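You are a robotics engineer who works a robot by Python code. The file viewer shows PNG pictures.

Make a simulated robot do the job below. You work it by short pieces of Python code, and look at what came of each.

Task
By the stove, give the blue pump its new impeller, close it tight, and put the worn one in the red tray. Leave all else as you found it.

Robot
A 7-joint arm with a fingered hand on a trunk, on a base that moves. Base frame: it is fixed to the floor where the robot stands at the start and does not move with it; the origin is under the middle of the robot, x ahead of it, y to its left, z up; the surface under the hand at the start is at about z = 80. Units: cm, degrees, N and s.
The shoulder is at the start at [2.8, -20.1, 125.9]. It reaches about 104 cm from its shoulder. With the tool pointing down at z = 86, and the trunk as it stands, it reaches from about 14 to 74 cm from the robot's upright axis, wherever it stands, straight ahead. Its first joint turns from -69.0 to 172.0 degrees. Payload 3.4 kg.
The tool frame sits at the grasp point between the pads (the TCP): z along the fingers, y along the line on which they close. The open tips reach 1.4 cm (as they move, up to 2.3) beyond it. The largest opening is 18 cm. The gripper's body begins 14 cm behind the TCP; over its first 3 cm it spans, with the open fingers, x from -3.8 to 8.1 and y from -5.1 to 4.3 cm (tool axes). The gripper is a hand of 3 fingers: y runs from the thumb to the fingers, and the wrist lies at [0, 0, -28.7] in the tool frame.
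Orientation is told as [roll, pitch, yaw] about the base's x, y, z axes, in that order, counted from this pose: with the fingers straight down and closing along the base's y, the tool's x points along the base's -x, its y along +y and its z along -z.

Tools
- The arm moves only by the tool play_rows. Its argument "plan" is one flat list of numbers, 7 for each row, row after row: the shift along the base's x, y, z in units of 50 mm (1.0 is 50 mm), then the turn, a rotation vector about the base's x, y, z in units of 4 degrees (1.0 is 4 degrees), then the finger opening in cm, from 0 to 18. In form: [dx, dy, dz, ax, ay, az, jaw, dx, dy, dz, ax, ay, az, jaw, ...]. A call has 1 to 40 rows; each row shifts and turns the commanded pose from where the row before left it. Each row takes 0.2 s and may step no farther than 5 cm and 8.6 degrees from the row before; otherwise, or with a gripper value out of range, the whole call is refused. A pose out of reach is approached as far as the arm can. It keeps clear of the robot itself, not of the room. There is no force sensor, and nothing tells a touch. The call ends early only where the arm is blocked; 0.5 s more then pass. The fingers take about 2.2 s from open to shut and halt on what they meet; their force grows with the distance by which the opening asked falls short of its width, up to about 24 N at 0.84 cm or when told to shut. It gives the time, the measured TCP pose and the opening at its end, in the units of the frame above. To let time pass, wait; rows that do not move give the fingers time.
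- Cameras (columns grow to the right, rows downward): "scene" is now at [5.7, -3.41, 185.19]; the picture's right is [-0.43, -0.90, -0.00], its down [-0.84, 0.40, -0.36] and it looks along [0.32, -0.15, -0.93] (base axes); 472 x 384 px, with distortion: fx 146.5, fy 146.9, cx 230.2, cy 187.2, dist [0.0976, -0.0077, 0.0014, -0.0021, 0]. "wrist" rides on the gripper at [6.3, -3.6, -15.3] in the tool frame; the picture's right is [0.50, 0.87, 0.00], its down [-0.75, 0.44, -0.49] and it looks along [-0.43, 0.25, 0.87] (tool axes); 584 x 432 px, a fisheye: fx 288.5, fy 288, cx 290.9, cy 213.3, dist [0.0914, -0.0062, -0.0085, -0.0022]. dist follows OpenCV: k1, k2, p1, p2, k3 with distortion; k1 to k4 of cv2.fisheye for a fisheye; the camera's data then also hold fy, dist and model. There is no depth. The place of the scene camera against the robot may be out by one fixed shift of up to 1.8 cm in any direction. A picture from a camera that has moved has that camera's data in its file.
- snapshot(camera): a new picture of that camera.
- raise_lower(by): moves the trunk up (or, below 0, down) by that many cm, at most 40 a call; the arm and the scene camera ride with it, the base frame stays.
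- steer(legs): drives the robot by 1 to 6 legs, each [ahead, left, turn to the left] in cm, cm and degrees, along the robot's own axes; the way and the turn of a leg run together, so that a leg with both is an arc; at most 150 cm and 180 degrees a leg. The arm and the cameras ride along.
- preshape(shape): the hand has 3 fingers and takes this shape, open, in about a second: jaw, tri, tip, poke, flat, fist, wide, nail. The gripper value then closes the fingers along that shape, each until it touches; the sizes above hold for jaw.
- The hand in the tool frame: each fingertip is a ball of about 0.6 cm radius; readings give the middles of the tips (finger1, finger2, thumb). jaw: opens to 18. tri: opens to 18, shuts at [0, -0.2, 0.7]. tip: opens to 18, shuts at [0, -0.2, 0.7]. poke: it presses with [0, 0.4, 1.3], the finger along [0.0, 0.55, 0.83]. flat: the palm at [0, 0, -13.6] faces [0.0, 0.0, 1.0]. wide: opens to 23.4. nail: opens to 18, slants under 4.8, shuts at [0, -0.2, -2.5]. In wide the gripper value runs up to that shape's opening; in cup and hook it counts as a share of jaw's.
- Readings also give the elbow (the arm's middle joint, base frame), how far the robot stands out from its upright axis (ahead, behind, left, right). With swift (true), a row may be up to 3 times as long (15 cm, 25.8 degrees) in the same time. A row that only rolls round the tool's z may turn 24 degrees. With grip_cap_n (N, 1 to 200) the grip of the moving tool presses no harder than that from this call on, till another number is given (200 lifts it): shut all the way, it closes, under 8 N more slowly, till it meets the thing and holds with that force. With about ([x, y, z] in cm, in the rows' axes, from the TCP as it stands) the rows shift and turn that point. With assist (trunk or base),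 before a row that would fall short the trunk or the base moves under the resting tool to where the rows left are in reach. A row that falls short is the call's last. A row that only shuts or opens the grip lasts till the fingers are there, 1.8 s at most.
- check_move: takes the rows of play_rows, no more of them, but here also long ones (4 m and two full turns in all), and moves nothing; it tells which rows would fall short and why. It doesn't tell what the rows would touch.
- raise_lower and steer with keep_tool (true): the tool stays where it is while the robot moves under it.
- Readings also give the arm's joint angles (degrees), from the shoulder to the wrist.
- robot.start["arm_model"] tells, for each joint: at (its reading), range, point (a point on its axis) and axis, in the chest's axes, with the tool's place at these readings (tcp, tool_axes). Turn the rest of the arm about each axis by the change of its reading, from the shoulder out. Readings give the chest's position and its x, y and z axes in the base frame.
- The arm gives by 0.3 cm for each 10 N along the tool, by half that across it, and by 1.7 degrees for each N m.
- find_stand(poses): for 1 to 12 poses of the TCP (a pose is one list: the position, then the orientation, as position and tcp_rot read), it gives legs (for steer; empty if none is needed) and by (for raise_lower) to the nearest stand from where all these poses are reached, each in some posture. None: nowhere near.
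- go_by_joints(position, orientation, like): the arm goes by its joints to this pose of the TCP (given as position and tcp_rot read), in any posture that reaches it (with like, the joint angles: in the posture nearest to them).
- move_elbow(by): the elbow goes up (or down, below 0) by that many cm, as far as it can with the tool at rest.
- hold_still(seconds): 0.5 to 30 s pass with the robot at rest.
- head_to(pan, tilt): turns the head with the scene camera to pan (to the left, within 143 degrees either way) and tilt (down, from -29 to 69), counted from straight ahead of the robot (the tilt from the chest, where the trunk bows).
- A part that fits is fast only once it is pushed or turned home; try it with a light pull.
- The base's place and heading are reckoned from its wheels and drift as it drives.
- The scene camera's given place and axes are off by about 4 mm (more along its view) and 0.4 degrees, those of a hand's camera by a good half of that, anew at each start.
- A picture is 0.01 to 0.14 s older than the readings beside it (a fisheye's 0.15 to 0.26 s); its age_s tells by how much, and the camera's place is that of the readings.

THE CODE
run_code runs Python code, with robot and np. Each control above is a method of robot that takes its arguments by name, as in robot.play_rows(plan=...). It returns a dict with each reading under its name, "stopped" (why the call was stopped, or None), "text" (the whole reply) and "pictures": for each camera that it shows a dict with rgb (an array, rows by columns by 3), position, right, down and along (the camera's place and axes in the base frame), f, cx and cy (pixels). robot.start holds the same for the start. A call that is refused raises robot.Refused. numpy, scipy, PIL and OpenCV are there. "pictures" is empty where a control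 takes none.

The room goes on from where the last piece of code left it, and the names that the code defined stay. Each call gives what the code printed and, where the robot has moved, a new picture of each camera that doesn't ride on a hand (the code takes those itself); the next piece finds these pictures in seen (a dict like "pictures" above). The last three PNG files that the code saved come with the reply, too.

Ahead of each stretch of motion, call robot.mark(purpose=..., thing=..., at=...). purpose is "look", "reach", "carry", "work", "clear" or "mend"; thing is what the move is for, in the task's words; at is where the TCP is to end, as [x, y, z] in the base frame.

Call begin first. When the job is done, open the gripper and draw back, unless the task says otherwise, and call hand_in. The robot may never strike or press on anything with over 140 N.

Request:
begin()

```text
The code runs in /workdir/runs/start0.
t: 0.0
position: [43.03, -10.95, 91.97]
tcp_rot: [0.1, 0.0, 0.0]
gripper_width: 17.98
shape: jaw
fingertips: [[8.27, 4.8, 0.7], [-8.31, 4.77, 0.72], [0.06, -9.54, 0.77]]
joint angles: [58.7, 39.1, -56.4, 112.6, -110.0, 109.2, 152.6]
elbow: [30.38, -42.4, 110.34]
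trunk travel left (down, up): [-36.6, 17.7]
robot x, y, heading: [-0.41, -0.13, -0.1]
stands out: [54.2, 25.6, 23.8, 50.9]
chest position: [1.1, -0.54, 125.97]
chest axes: [[0.9995, 0.0001, -0.031], [0.0, 1.0, 0.0038], [0.031, -0.0038, 0.9995]]
head pan, tilt: [-25.5, 68.8]
at 0 s; pictures: scene
```

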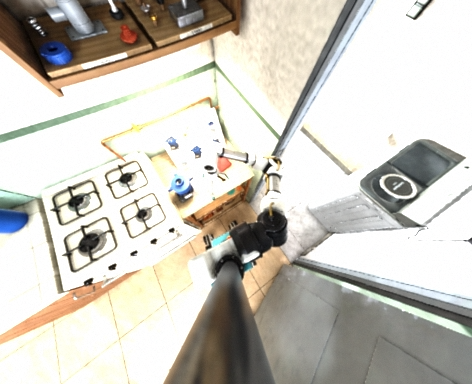

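```python
from PIL import Image
import cv2
print({k:v for k,v in robot.start.items() if k not in('pictures',)})
s=robot.snapshot(camera='scene'); w=robot.snapshot(camera='wrist')
for r in (s,w):
    for k,p in r['pictures'].items(): print(k,{a:b for a,b in p.items() if a!='rgb'})
S=s['pictures']['scene'];W=w['pictures']['wrist']
Image.fromarray(S['rgb'][90:240,140:290]).resize((1050,1050),Image.BICUBIC).save('s.png')
Image.fromarray(W['rgb']).resize((1168,864),Image.BICUBIC).save('w.png')
```

```text
{'stopped': None, 'text': 't: 0.0\nposition: [43.03, -10.95, 91.97]\ntcp_rot: [0.1, 0.0, 0.0]\ngripper_width: 17.98\nshape: jaw\nfingertips: [[8.27, 4.8, 0.7], [-8.31, 4.77, 0.72], [0.06, -9.54, 0.77]]\njoint angles: [58.7, 39.1, -56.4, 112.6, -110.0, 109.2, 152.6]\nelbow: [30.38, -42.4, 110.34]\ntrunk travel left (down, up): [-36.6, 17.7]\nrobot x, y, heading: [-0.41, -0.13, -0.1]\nstands out: [54.2, 25.6, 23.8, 50.9]\nchest position: [1.1, -0.54, 125.97]\nchest axes: [[0.9995, 0.0001, -0.031], [0.0, 1.0, 0.0038], [0.031, -0.0038, 0.9995]]\nhead pan, tilt: [-25.5, 68.8]', 't': 0.0, 'position': [43.03, -10.95, 91.97], 'tcp_rot': [0.1, 0.0, 0.0], 'gripper_width': 17.98, 'shape': 'jaw', 'fingertips': [[8.27, 4.8, 0.7], [-8.31, 4.77, 0.72], [0.06, -9.54, 0.77]], 'joint angles': [58.7, 39.1, -56.4, 112.6, -110.0, 109.2, 152.6], 'elbow': [30.38, -42.4, 110.34], 'trunk travel left (down, up)': [-36.6, 17.7], 'robot x, y, heading': [-0.41, -0.13, -0.1], 'stands out': [54.2, 25.6, 23.8, 50.9], 'chest position': [1.1, -0.54, 125.97], 'chest axes': [[0.9995, 0.0001, -0.031], [0.0, 1.0, 0.0038], [0.031, -0.0038, 0.9995]], 'head pan, tilt': [-25.5, 68.8], 'arm_model': {'at': [58.71, 39.06, -56.39, 112.55, -110.03, 109.21, 152.55], 'range': [[-66.0, 170.0], [-23.0, 147.0], [-147.0, 147.0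], [2.0, 144.0], [-164.0, 164.0], [-115.0, 115.0], [-172.0, 172.0]], 'point': [[1.64, -12.12, 0.1], [1.64, -19.61, 0.13], [9.31, -26.91, -4.48], [29.57, -41.84, -14.58], [37.27, -33.37, -11.68], [41.63, -10.02, -3.74], [41.82, -10.06, -9.23]], 'axis': [[-0.0001, -1.0, 0.0038], [-0.517, -0.0032, -0.856], [0.6646, -0.6318, -0.399], [0.1319, -0.4264, 0.8949], [0.4243, 0.8402, 0.3378], [-0.8869, 0.4609, -0.0324], [0.033, -0.0066, -0.9994]], 'slides': [False, False, False, False, False, False, False], 'tcp': [42.58, -10.21, -32.44], 'tool_axes': [[-0.9995, 0.0, -0.033], [0.0002, 1.0, -0.0066], [0.033, -0.0066, -0.9994]]}}
scene {'position': array([  5.7 ,  -3.41, 185.19]), 'right': array([-0.43  , -0.9028, -0.0022]), 'down': array([-0.8425,  0.4022, -0.3584]), 'along': array([ 0.3245, -0.1522, -0.9336]), 'f': 146.5, 'cx': 230.2, 'cy': 187.2, 'fy': 146.9, 'dist': array([ 0.0976, -0.0077,  0.0014, -0.0021,  0.    ]), 'model': 'radial', 'age_s': 0.026}
wrist {'position': array([ 36.75, -14.57, 107.23]), 'right': array([-0.5008,  0.8655,  0.0013]), 'down': array([0.7535, 0.4352, 0.4926]), 'along': array([ 0.4258,  0.2477, -0.8702]), 'f': 288.5, 'cx': 290.9, 'cy': 213.3, 'fy': 288.0, 'dist': array([ 0.0914, -0.0062, -0.0085, -0.0022]), 'model': 'fisheye', 'age_s': 0.212}
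at 0 s; pictures: s.png, w.png
```

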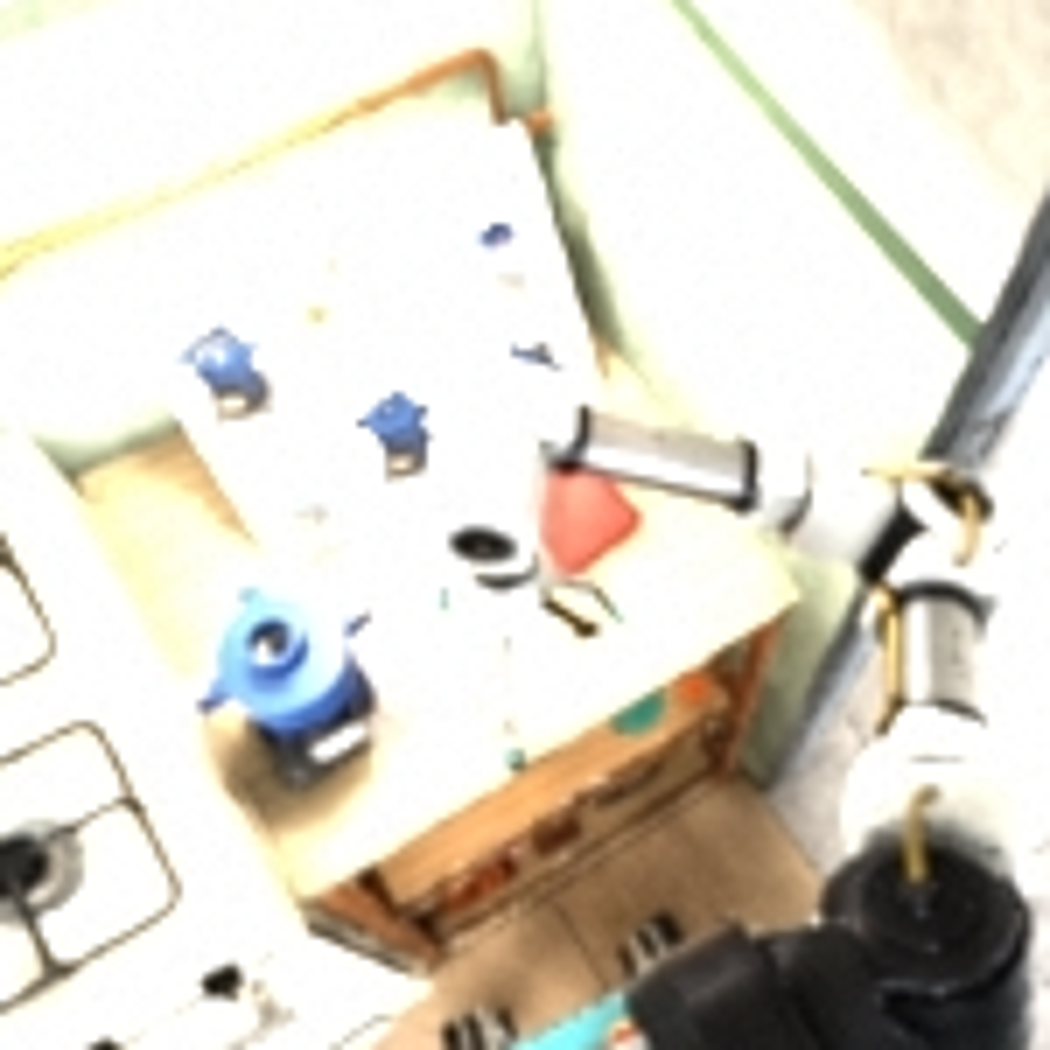

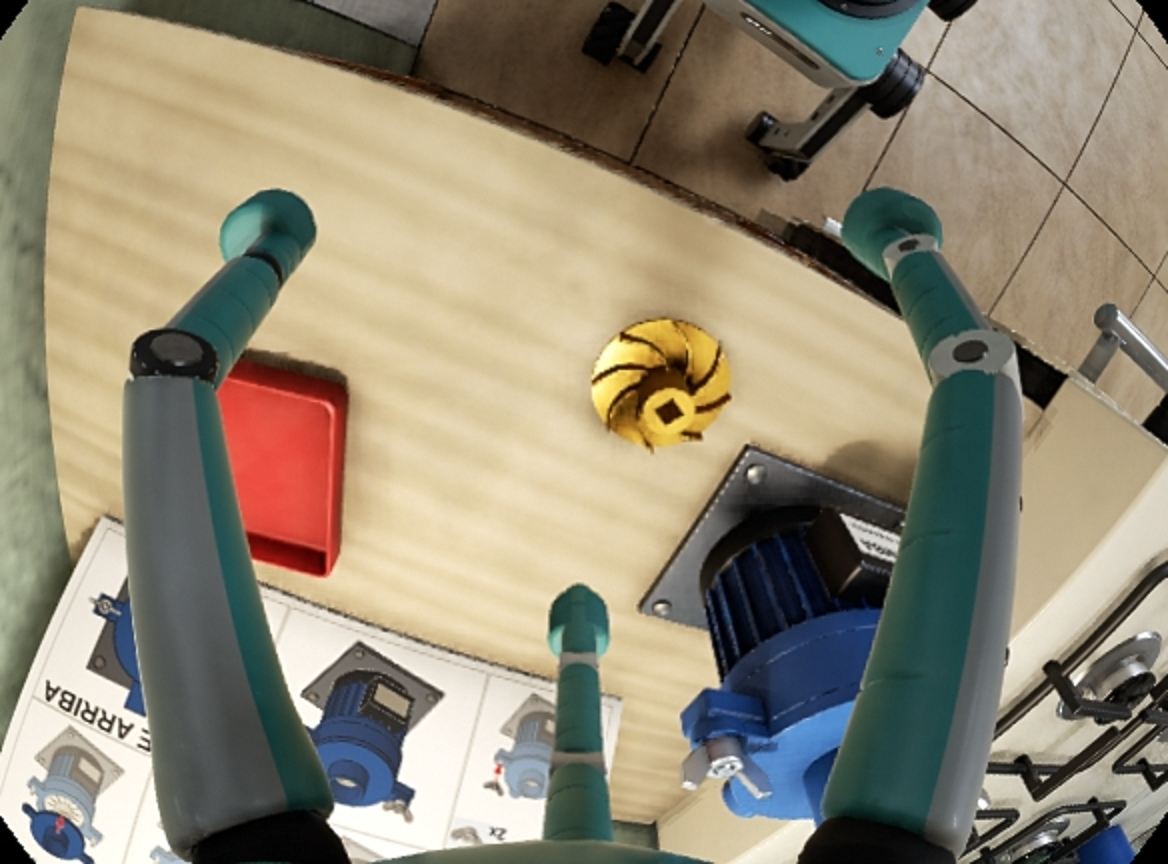

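```python
from scipy.spatial.transform import Rotation as Rot
def proj(p,P):
    P=np.atleast_2d(np.asarray(P,float)); d=P-p['position']
    x=d@p['right'];y=d@p['down'];z=d@p['along']
    k=p['dist']
    if p['model']=='fisheye':
        r=np.hypot(x,y); th=np.arctan2(r,z)
        td=th*(1+k[0]*th**2+k[1]*th**4+k[2]*th**6+k[3]*th**8)
        s=td/np.maximum(r,1e-9); u=x*s; v=y*s
        u=np.where(th>1.45,1e3,u)
    else:
        a=x/z;b=y/z;r2=a*a+b*b
        c=1+k[0]*r2+k[1]*r2**2+k[4]*r2**3
        u=a*c+2*k[2]*a*b+k[3]*(r2+2*a*a); v=b*c+k[2]*(r2+2*b*b)+2*k[3]*a*b
        u=np.where((z<=0)|(r2>6),1e3,u)
    return np.stack([p['f']*u+p['cx'],p['fy']*v+p['cy']],-1)
def ray(p,uv):
    uv=np.atleast_2d(np.asarray(uv,float))
    K=np.array([[p['f'],0,p['cx']],[0,p['fy'],p['cy']],[0,0,1]])
    if p['model']=='fisheye':
        a=(uv[:,0]-p['cx'])/p['f'];b=(uv[:,1]-p['cy'])/p['fy'];td=np.hypot(a,b);th=td.copy();k=p['dist']
        for i in range(30):
            f=th*(1+k[0]*th**2+k[1]*th**4+k[2]*th**6+k[3]*th**8)-td
            th-=f/(1+3*k[0]*th**2+5*k[1]*th**4+7*k[2]*th**6+9*k[3]*th**8)
        s=np.sin(th)/np.maximum(td,1e-9); v=np.stack([a*s,b*s,np.cos(th)],-1)
    else:
        n=cv2.undistortPoints(uv.reshape(-1,1,2),K,np.array(p['dist'])).reshape(-1,2)
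        v=np.c_[n,np.ones(len(n))]
    d=v@np.array([p['right'],p['down'],p['along']])
    return d/np.linalg.norm(d,axis=1,keepdims=True)
def onz(p,uv,z):
    d=ray(p,uv); t=(z-p['position'][2])/d[:,2]
    return p['position']+d*t[:,None]
def tri(obs):
    A=np.zeros((3,3));b=np.zeros(3)
    for p,uv in obs:
        d=ray(p,uv)[0];M=np.eye(3)-np.outer(d,d);A+=M;b+=M@p['position']
    X=np.linalg.solve(A,b)
    return X,[np.round(proj(p,X)[0]-uv,1) for p,uv in obs]
def ortho(p,z,x0,x1,y0,y1,res=20,grid=5,gamma=1):
    xs=x1-np.arange(int((x1-x0)*res))/res; ys=y1-np.arange(int((y1-y0)*res))/res
    X,Y=np.meshgrid(xs,ys,indexing='ij')
    uv=proj(p,np.c_[X.ravel(),Y.ravel(),np.full(X.size,z)]).reshape(X.shape+(2,)).astype(np.float32)
    im=cv2.remap(np.ascontiguousarray(p['rgb']),uv[...,0],uv[...,1],cv2.INTER_CUBIC)
    if gamma!=1: im=(255*(im/255.)**gamma).astype(np.uint8)
    if grid:
        for x in np.arange(np.ceil(x0/grid)*grid,x1,grid):
            r=int(round((x1-x)*res)); cv2.line(im,(0,r),(12,r),(255,0,255),1); cv2.putText(im,'%g'%x,(14,r+4),0,.45,(255,0,255),1)
            for y in np.arange(np.ceil(y0/grid)*grid,y1,grid):
                c=int(round((y1-y)*res)); cv2.drawMarker(im,(c,r),(255,0,255),cv2.MARKER_CROSS,5,1)
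        for y in np.arange(np.ceil(y0/grid)*grid,y1,grid):
            c=int(round((y1-y)*res)); cv2.putText(im,'%g'%y,(c-8,14),0,.45,(255,0,255),1)
    return im
def save(im,n): Image.fromarray(im).save(n)
def crop(p,x0,y0,x1,y1,k,n,gamma=1):
    im=cv2.resize(np.ascontiguousarray(p['rgb'][y0:y1,x0:x1]),None,fx=k,fy=k,interpolation=cv2.INTER_CUBIC)
    if gamma!=1: im=(255*(im/255.)**gamma).astype(np.uint8)
    st=10 if k>=5 else 20 if k>=3 else 50
    for x in range((x0//st+1)*st,x1,st):
        c=int((x-x0+.5)*k); cv2.line(im,(c,0),(c,6),(255,0,255),1); cv2.putText(im,str(x),(c-12,18),0,.4,(255,0,255),1)
    for y in range((y0//st+1)*st,y1,st):
        c=int((y-y0+.5)*k); cv2.line(im,(0,c),(6,c),(255,0,255),1); cv2.putText(im,str(y),(8,c+4),0,.4,(255,0,255),1)
    save(im,n)
W0=W;S0=S
save(ortho(W0,80,20,100,-50,30,res=13),'w.png')
save(ortho(S0,80,20,100,-50,30,res=13,gamma=3),'s.png')
```

```text
at 0 s; pictures: w.png, s.png
```

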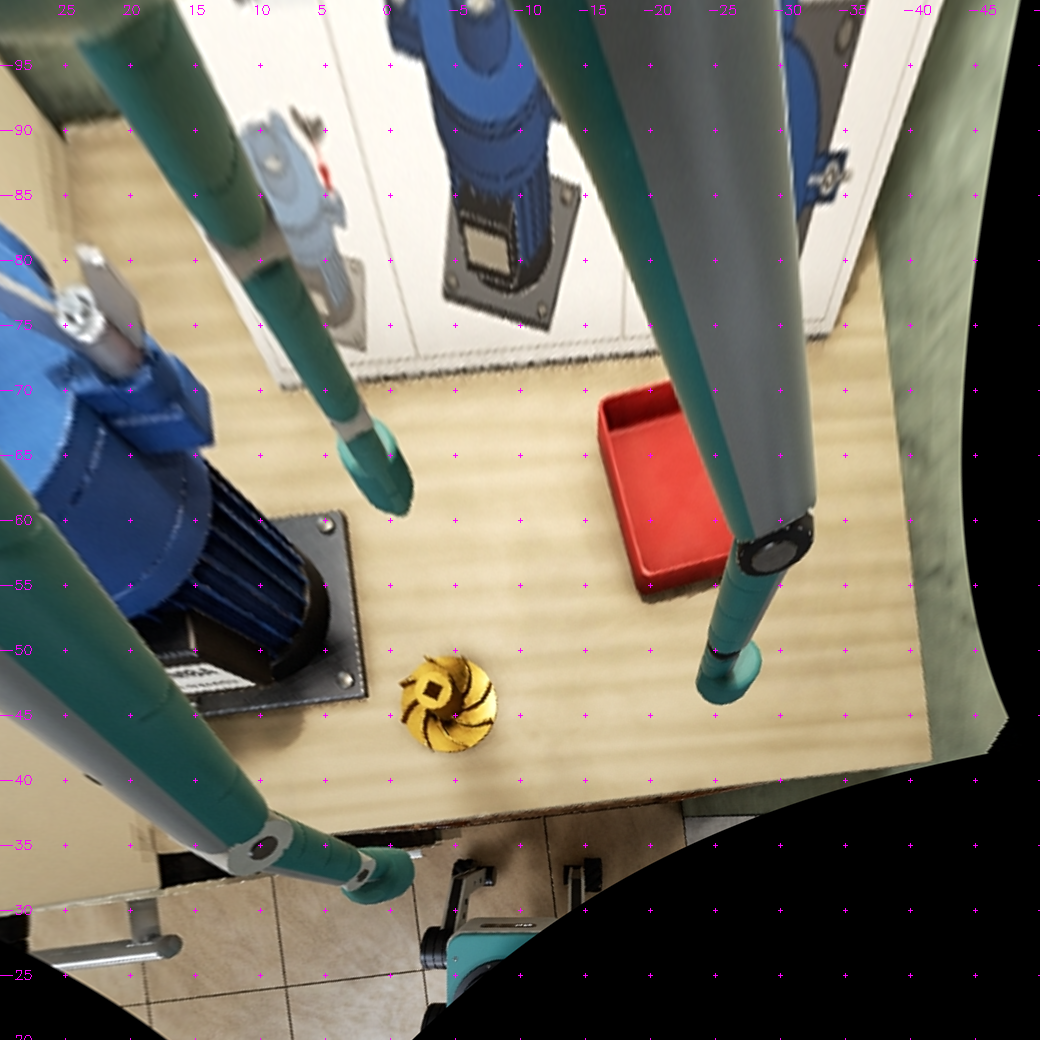

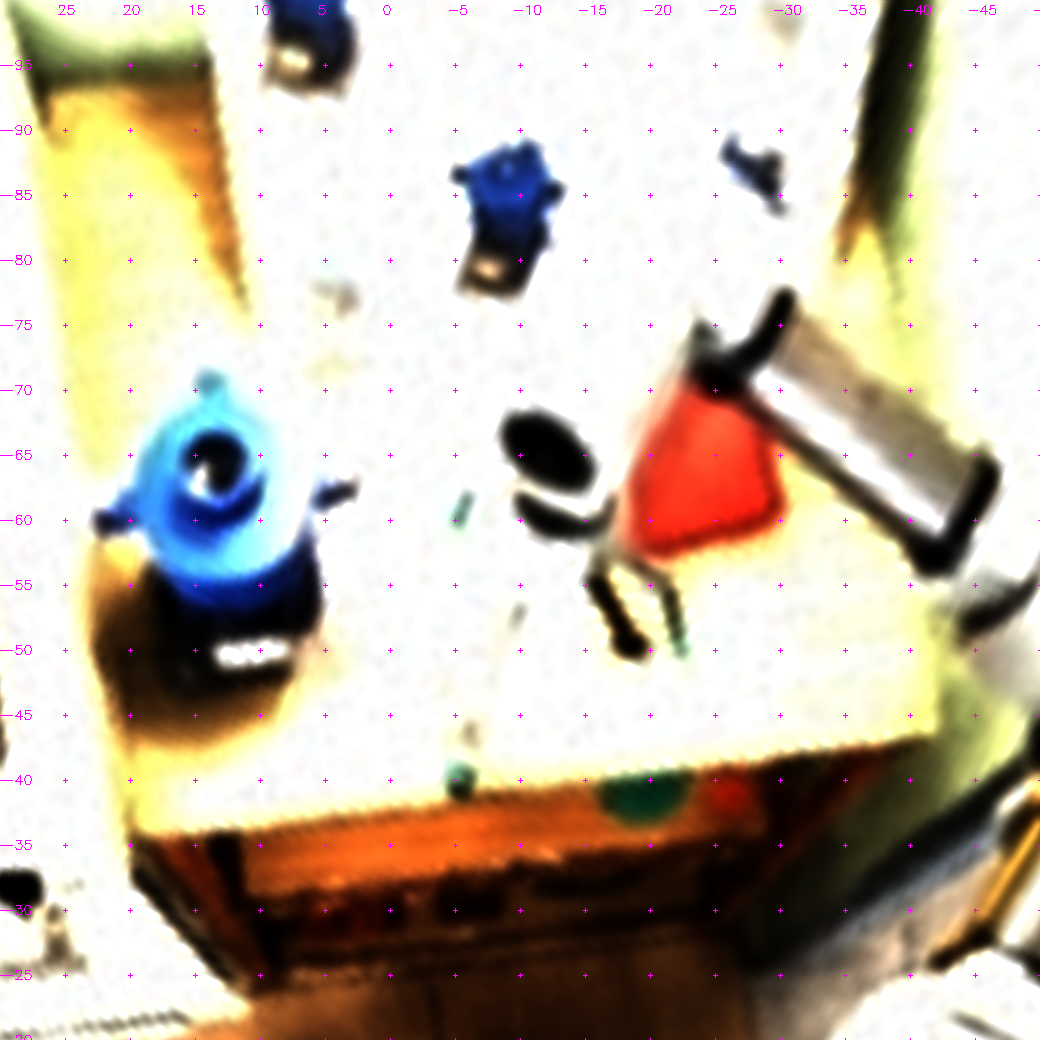

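```python
def view(p,target,fov,size=(1000,800),up=(0,0,1),gamma=1):
    a=np.asarray(target,float)-p['position'];a/=np.linalg.norm(a)
    r=np.cross(a,up);r/=np.linalg.norm(r);d=np.cross(a,r)
    f=size[0]/2/np.tan(np.radians(fov/2))
    U,V=np.meshgrid(np.arange(size[0])-size[0]/2,np.arange(size[1])-size[1]/2)
    P=p['position']+a+U.reshape(-1,1)/f*r+V.reshape(-1,1)/f*d
    uv=proj(p,P).reshape(U.shape+(2,)).astype(np.float32)
    im=cv2.remap(np.ascontiguousarray(p['rgb']),uv[...,0],uv[...,1],cv2.INTER_CUBIC)
    if gamma!=1: im=(255*(im/255.)**gamma).astype(np.uint8)
    return im
save(view(W0,[80,-12,92],85),'w.png')
crop(W0,310,210,510,432,5,'w2.png')
crop(S0,0,0,260,130,4,'s.png')
print(tri([(W0,(362,382)),(S0,(191.5,179))]))
```

```text
(array([53.77750029,  2.57457212, 94.97558749]), [array([ 2.7, -1.9]), array([ 0. , -0.4])])
at 0 s; pictures: w.png, w2.png, s.png
```

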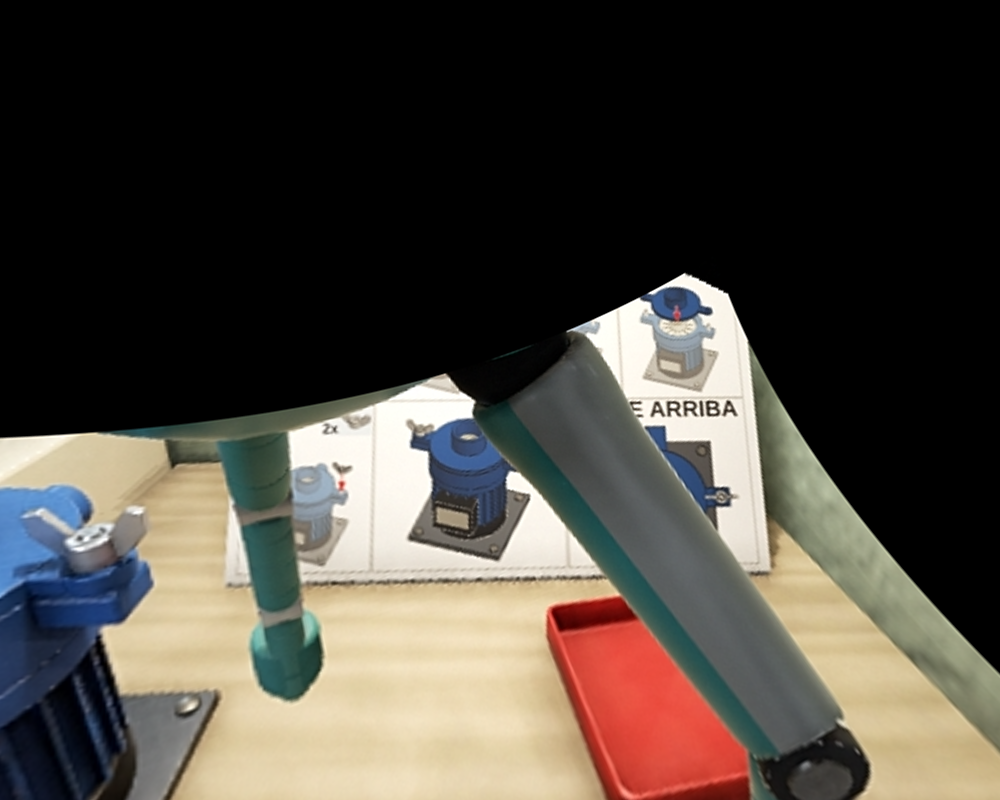

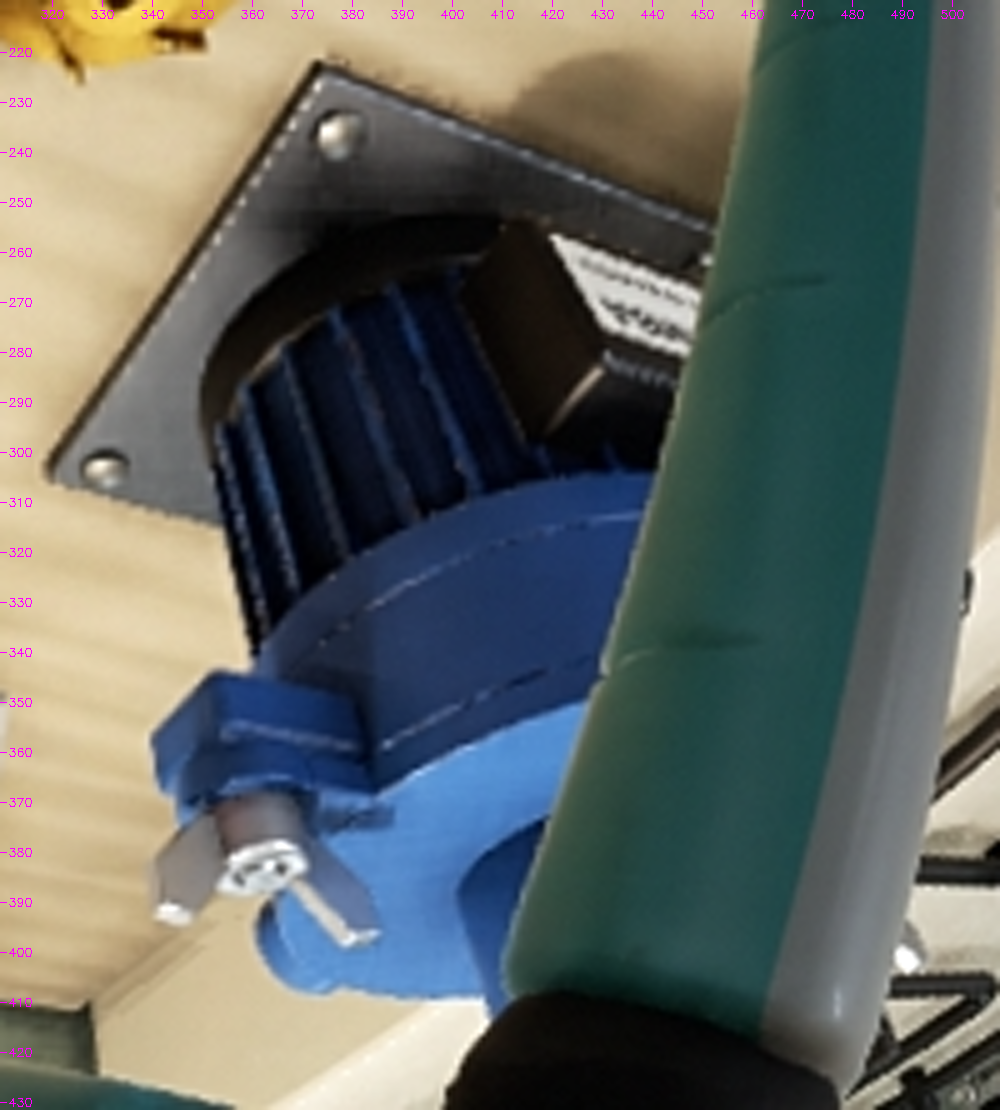

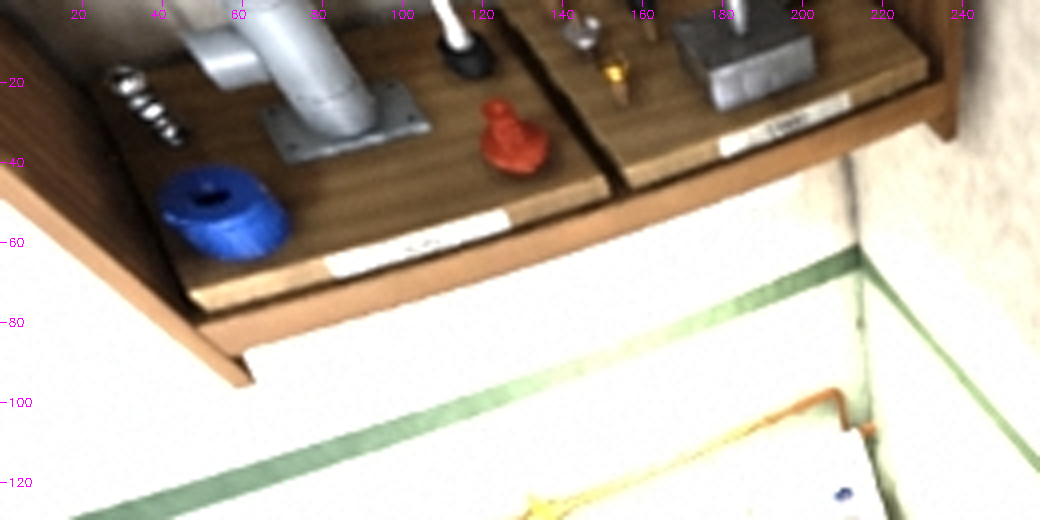

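```python
R0=np.diag([-1.,1,-1])
def RT(rpy): return Rot.from_euler('xyz',rpy,degrees=True).as_matrix()@R0
def rpy(R): return Rot.from_matrix(R@R0.T).as_euler('xyz',degrees=True)
last=robot.start
def pose(r=None):
    r=r or last
    return np.array(r['position'],float),RT(r['tcp_rot'])
def show(r):
    print('t',r['t'],'pos',r['position'],'rot',r['tcp_rot'],'w',r['gripper_width'],'stop',r['stopped']);print(' q',r['joint angles'],'elbow',r['elbow'],'tips',r['fingertips'])
def rows_to(p0,Ra,p1,Rb,j0,j1,step=4.0,astep=7.5,n=None):
    rv=Rot.from_matrix(Rb@Ra.T).as_rotvec(degrees=True); d=np.asarray(p1,float)-p0
    n=n or max(1,int(np.ceil(max(np.linalg.norm(d)/step,np.linalg.norm(rv)/astep))))
    return [[*(d/n/5),*(rv/n/4),j0+(j1-j0)*(i+1)/n] for i in range(n)]
def flat(rows): return [float(x) for r in rows for x in r]
print(onz(S0,[(48,82),(235,25)],160),onz(S0,[(48,82),(235,25)],150))
p,R=pose()
for tgt,o in [([48,-4,110],[0,-25,0]),([50,-6,108],[0,-30,-15]),([53.8,2.5,102],[0,0,0]),([53.8,2.5,102],[0,0,90]),([52,18,102],[0,0,90])]:
    r=robot.check_move(plan=flat(rows_to(p,R,tgt,RT(o),18,18)));print(tgt,o,r['text'])
print(RT([0,-25,0]))
```

```text
[[ 53.03224734  17.23186651 160.        ]
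 [ 57.21871687 -29.45468578 160.        ]] [[ 71.82234156  25.42633515 150.        ]
 [ 77.67076802 -39.79398145 150.        ]]
[48, -4, 110] [0, -25, 0] every row is in reach
fingertips at the last pose, as now bent (base frame): [[40.7, 0.9, 105.9], [55.7, 0.9, 113.0], [48.2, -13.5, 109.5]]
[50, -6, 108] [0, -30, -15] would fall short: row 4, 5 (row 4: joint 6, 7 at its end (1 is at the shoulder); short by 1.2 cm and 2.0 degrees; another posture of the arm reaches the last pose; with assist the robot looks for a place from which the rows are in reach)
fingertips at the last pose, as now bent (base frame): [[44.5, 0.5, 103.3], [58.4, -3.2, 111.6], [47.7, -15.2, 107.5]]
[53.8, 2.5, 102] [0, 0, 0] every row is in reach
fingertips at the last pose, as now bent (base frame): [[45.4, 7.4, 101.4], [62.0, 7.4, 101.4], [53.7, -7.0, 101.4]]
[53.8, 2.5, 102] [0, 0, 90] every row is in reach
fingertips at the last pose, as now bent (base frame): [[48.9, -5.7, 101.3], [48.9, 10.9, 101.3], [63.3, 2.6, 101.4]]
[52, 18, 102] [0, 0, 90] every row is in reach
fingertips at the last pose, as now bent (base frame): [[47.1, 9.9, 101.3], [47.1, 26.5, 101.3], [61.5, 18.2, 101.4]]
[[-0.90630779  0.          0.42261826]
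 [ 0.          1.          0.        ]
 [-0.42261826  0.         -0.90630779]]
at 0 s; pictures: scene
```

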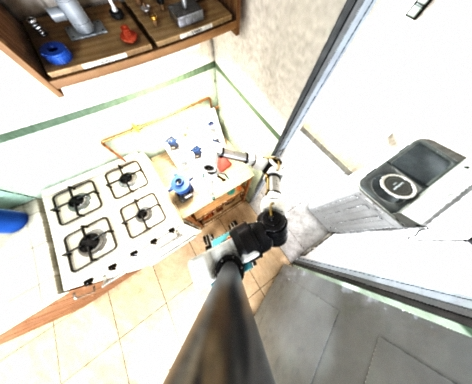

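```python
cur_jaw=18
def play(rows,**kw):
    global last,cur_jaw
    last=robot.play_rows(plan=flat(rows),**kw); cur_jaw=rows[-1][6]; show(last); return last
def path(wps,step=4.0,astep=7.5):
    p,R=pose(); j=cur_jaw; rows=[]
    for w in wps:
        q,o,j1=w[:3]; Rb=RT(o) if np.ndim(o)==1 else o
        st=w[3] if len(w)>3 else step
        rows+=rows_to(p,R,q,Rb,j,j1,st,astep); p,R,j=np.array(q,float),Rb,j1
    return rows
def snap(cam='wrist'):
    return robot.snapshot(camera=cam)['pictures'][cam]
rows=path([([51,-10,107],[0,-35,0],18)])
print(robot.check_move(plan=flat(rows))['text'])
robot.mark(purpose='look',thing='instruction sheet and blue pump',at=[51,-10,107])
play(rows)
W1=snap()
save(cv2.resize(W1['rgb'],None,fx=2,fy=2,interpolation=cv2.INTER_CUBIC),'w.png')
save(view(W1,[80,-12,97],75,size=(1200,1000)),'w2.png')
```

```text
every row is in reach
fingertips at the last pose, as now bent (base frame): [[44.5, -5.1, 101.7], [58.1, -5.1, 111.3], [51.3, -19.5, 106.5]]
t 1.4 pos [47.25, -10.34, 99.8] rot [-0.1, -18.6, 0.0] w 17.98 stop stopped in row 5: the arm was blocked; the commanded pose is now the measured one
 q [71.1, 41.6, -60.4, 121.5, -114.2, 105.4, 158.9] elbow [32.34, -43.54, 116.65] tips [[8.27, 4.8, 0.7], [-8.31, 4.77, 0.72], [0.06, -9.54, 0.77]]
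at 1 s; pictures: scene, w.png, w2.png
```

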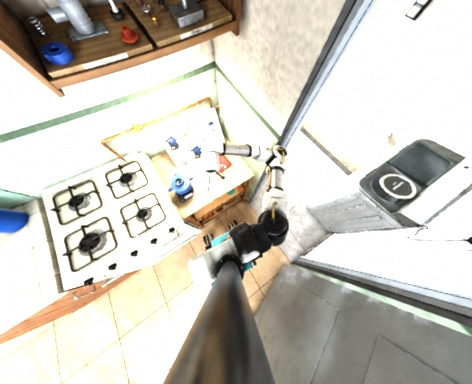

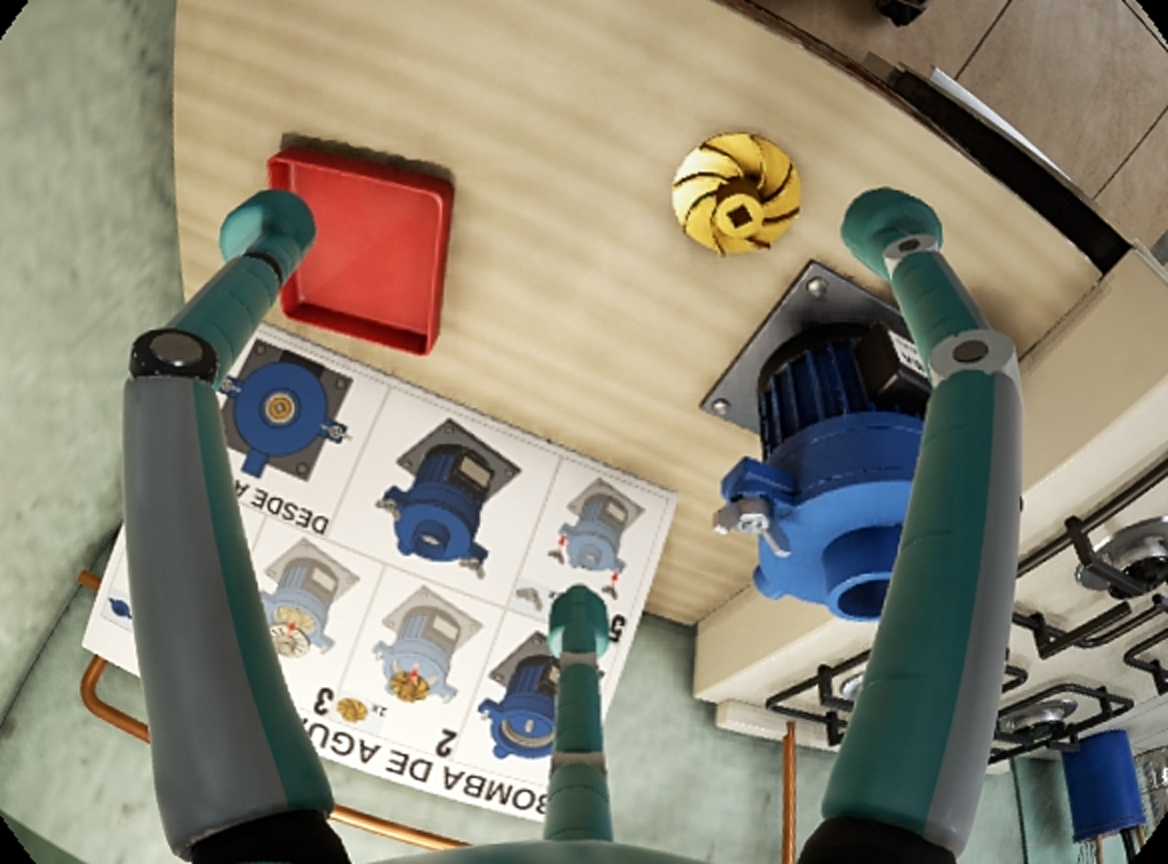

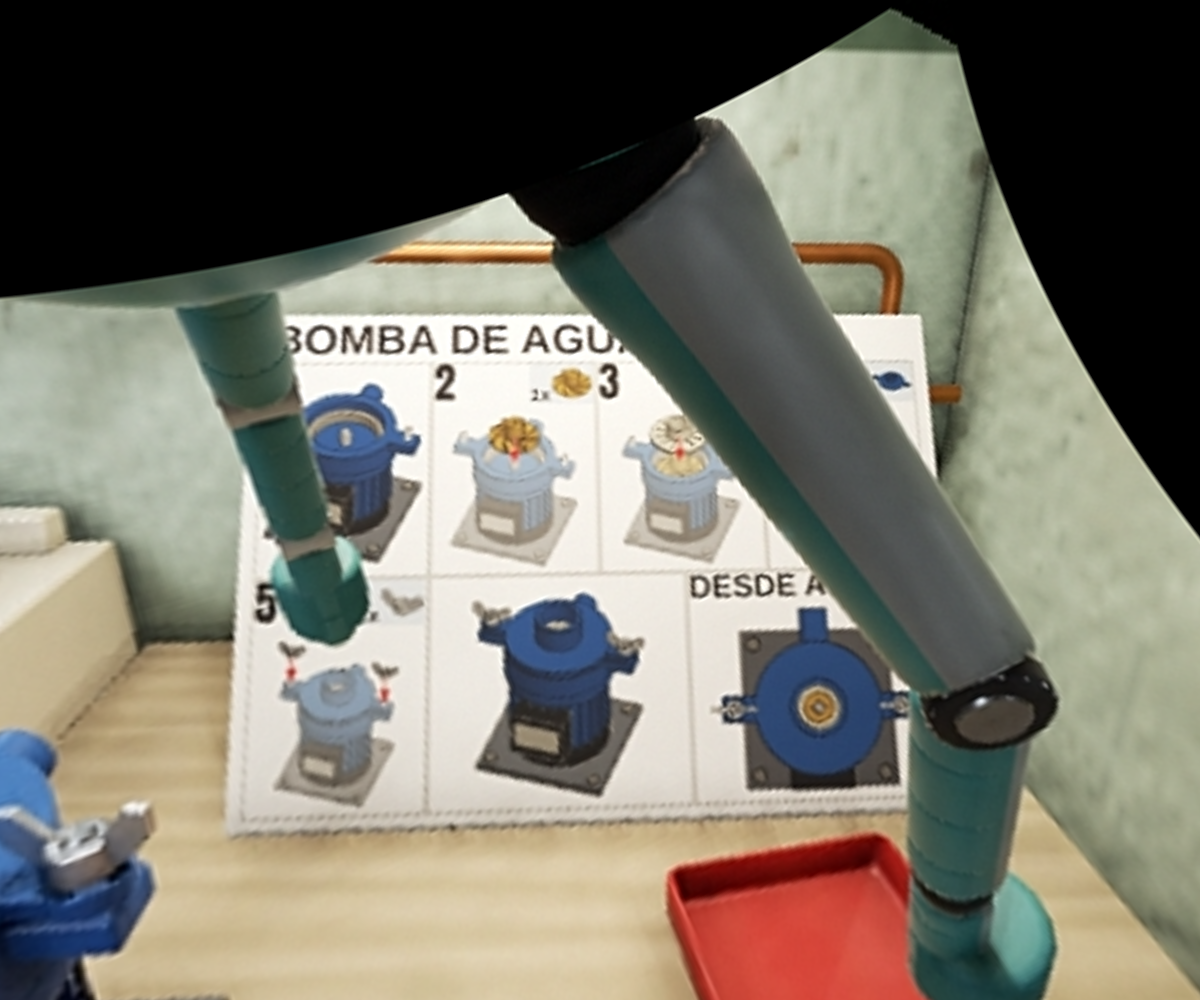

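```python
S1=seen['scene']
print(last['text'])
crop(S1,170,40,370,300,4,'s.png',gamma=2)
save(ortho(S1,0,-60,100,-100,80,res=6,grid=20,gamma=1.5),'s2.png')
save(view(W1,[82,-6,104],32,size=(1200,800)),'w2.png')
```

```text
t: 1.4
position: [47.25, -10.34, 99.8]
tcp_rot: [-0.1, -18.6, 0.0]
gripper_width: 17.98
shape: jaw
fingertips: [[8.27, 4.8, 0.7], [-8.31, 4.77, 0.72], [0.06, -9.54, 0.77]]
joint angles: [71.1, 41.6, -60.4, 121.5, -114.2, 105.4, 158.9]
elbow: [32.34, -43.54, 116.65]
joints allow a turn about the tool's z of: [20.0, -340.0]
trunk travel left (down, up): [-36.7, 17.6]
robot x, y, heading: [-0.42, -0.12, -0.1]
stands out: [56.6, 25.6, 23.8, 52.0]
chest position: [1.09, -0.42, 126.04]
chest axes: [[0.9996, 0.0002, -0.0296], [-0.0001, 1.0, 0.0032], [0.0296, -0.0032, 0.9996]]
head pan, tilt: [-25.5, 68.8]
stopped in row 5: the arm was blocked; the commanded pose is now the measured one
at 1 s; pictures: s.png, s2.png, w2.png
```

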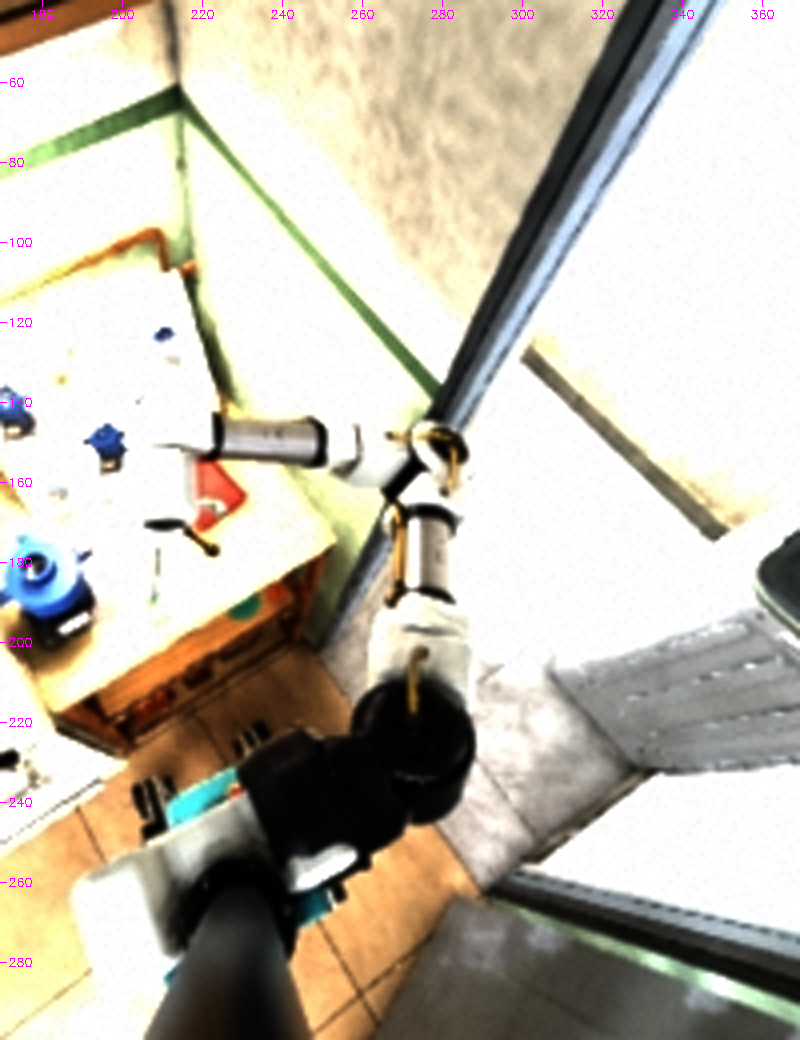

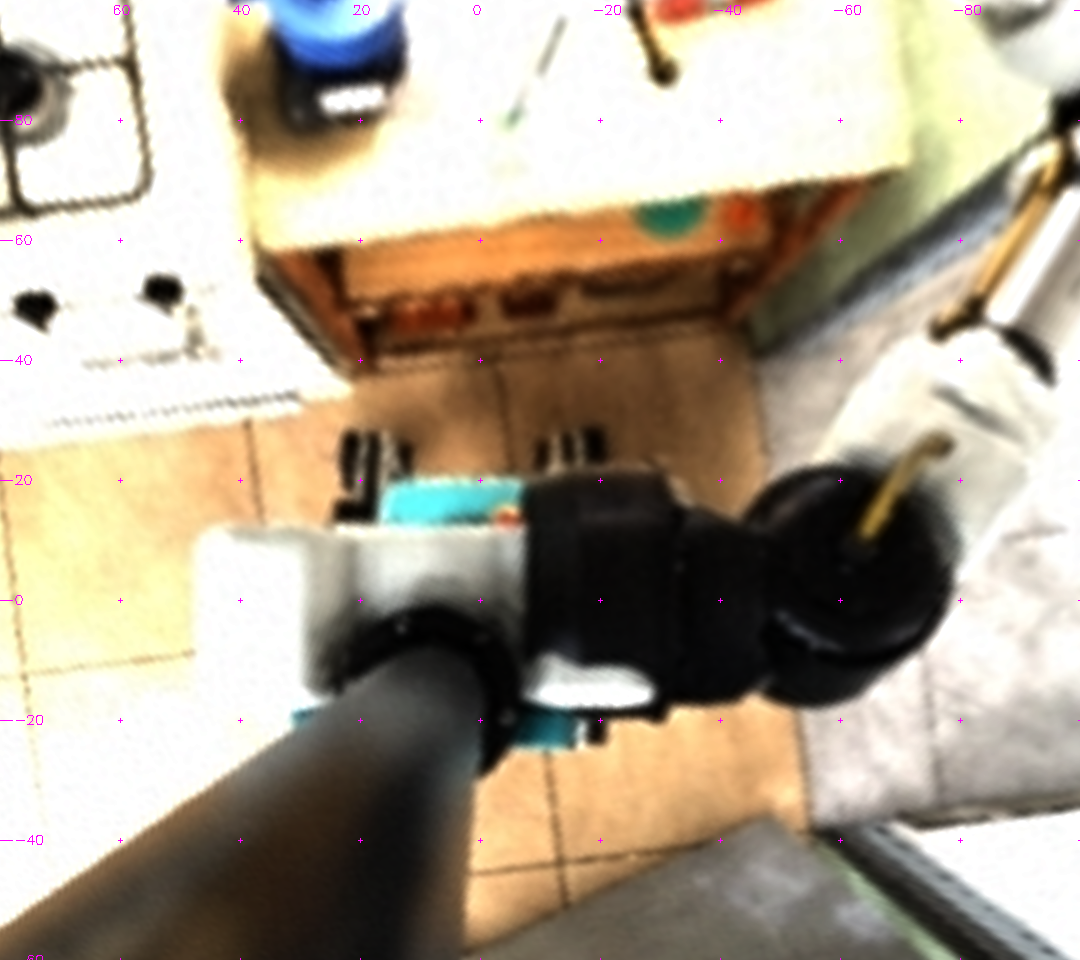

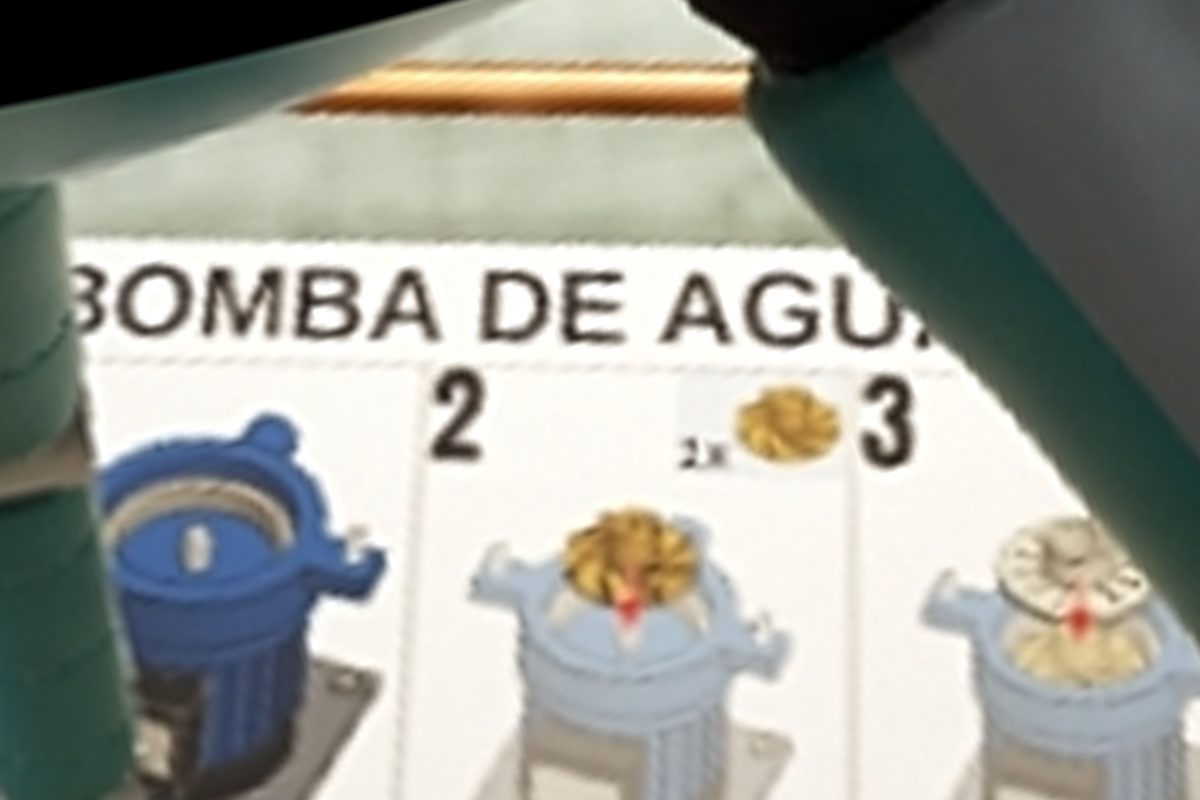

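```python
crop(W1,340,180,480,330,7,'w.png')
crop(W1,320,50,420,140,9,'w2.png')
crop(W0,280,145,380,235,9,'w3.png')
```

```text
at 1 s; pictures: w.png, w2.png, w3.png
```

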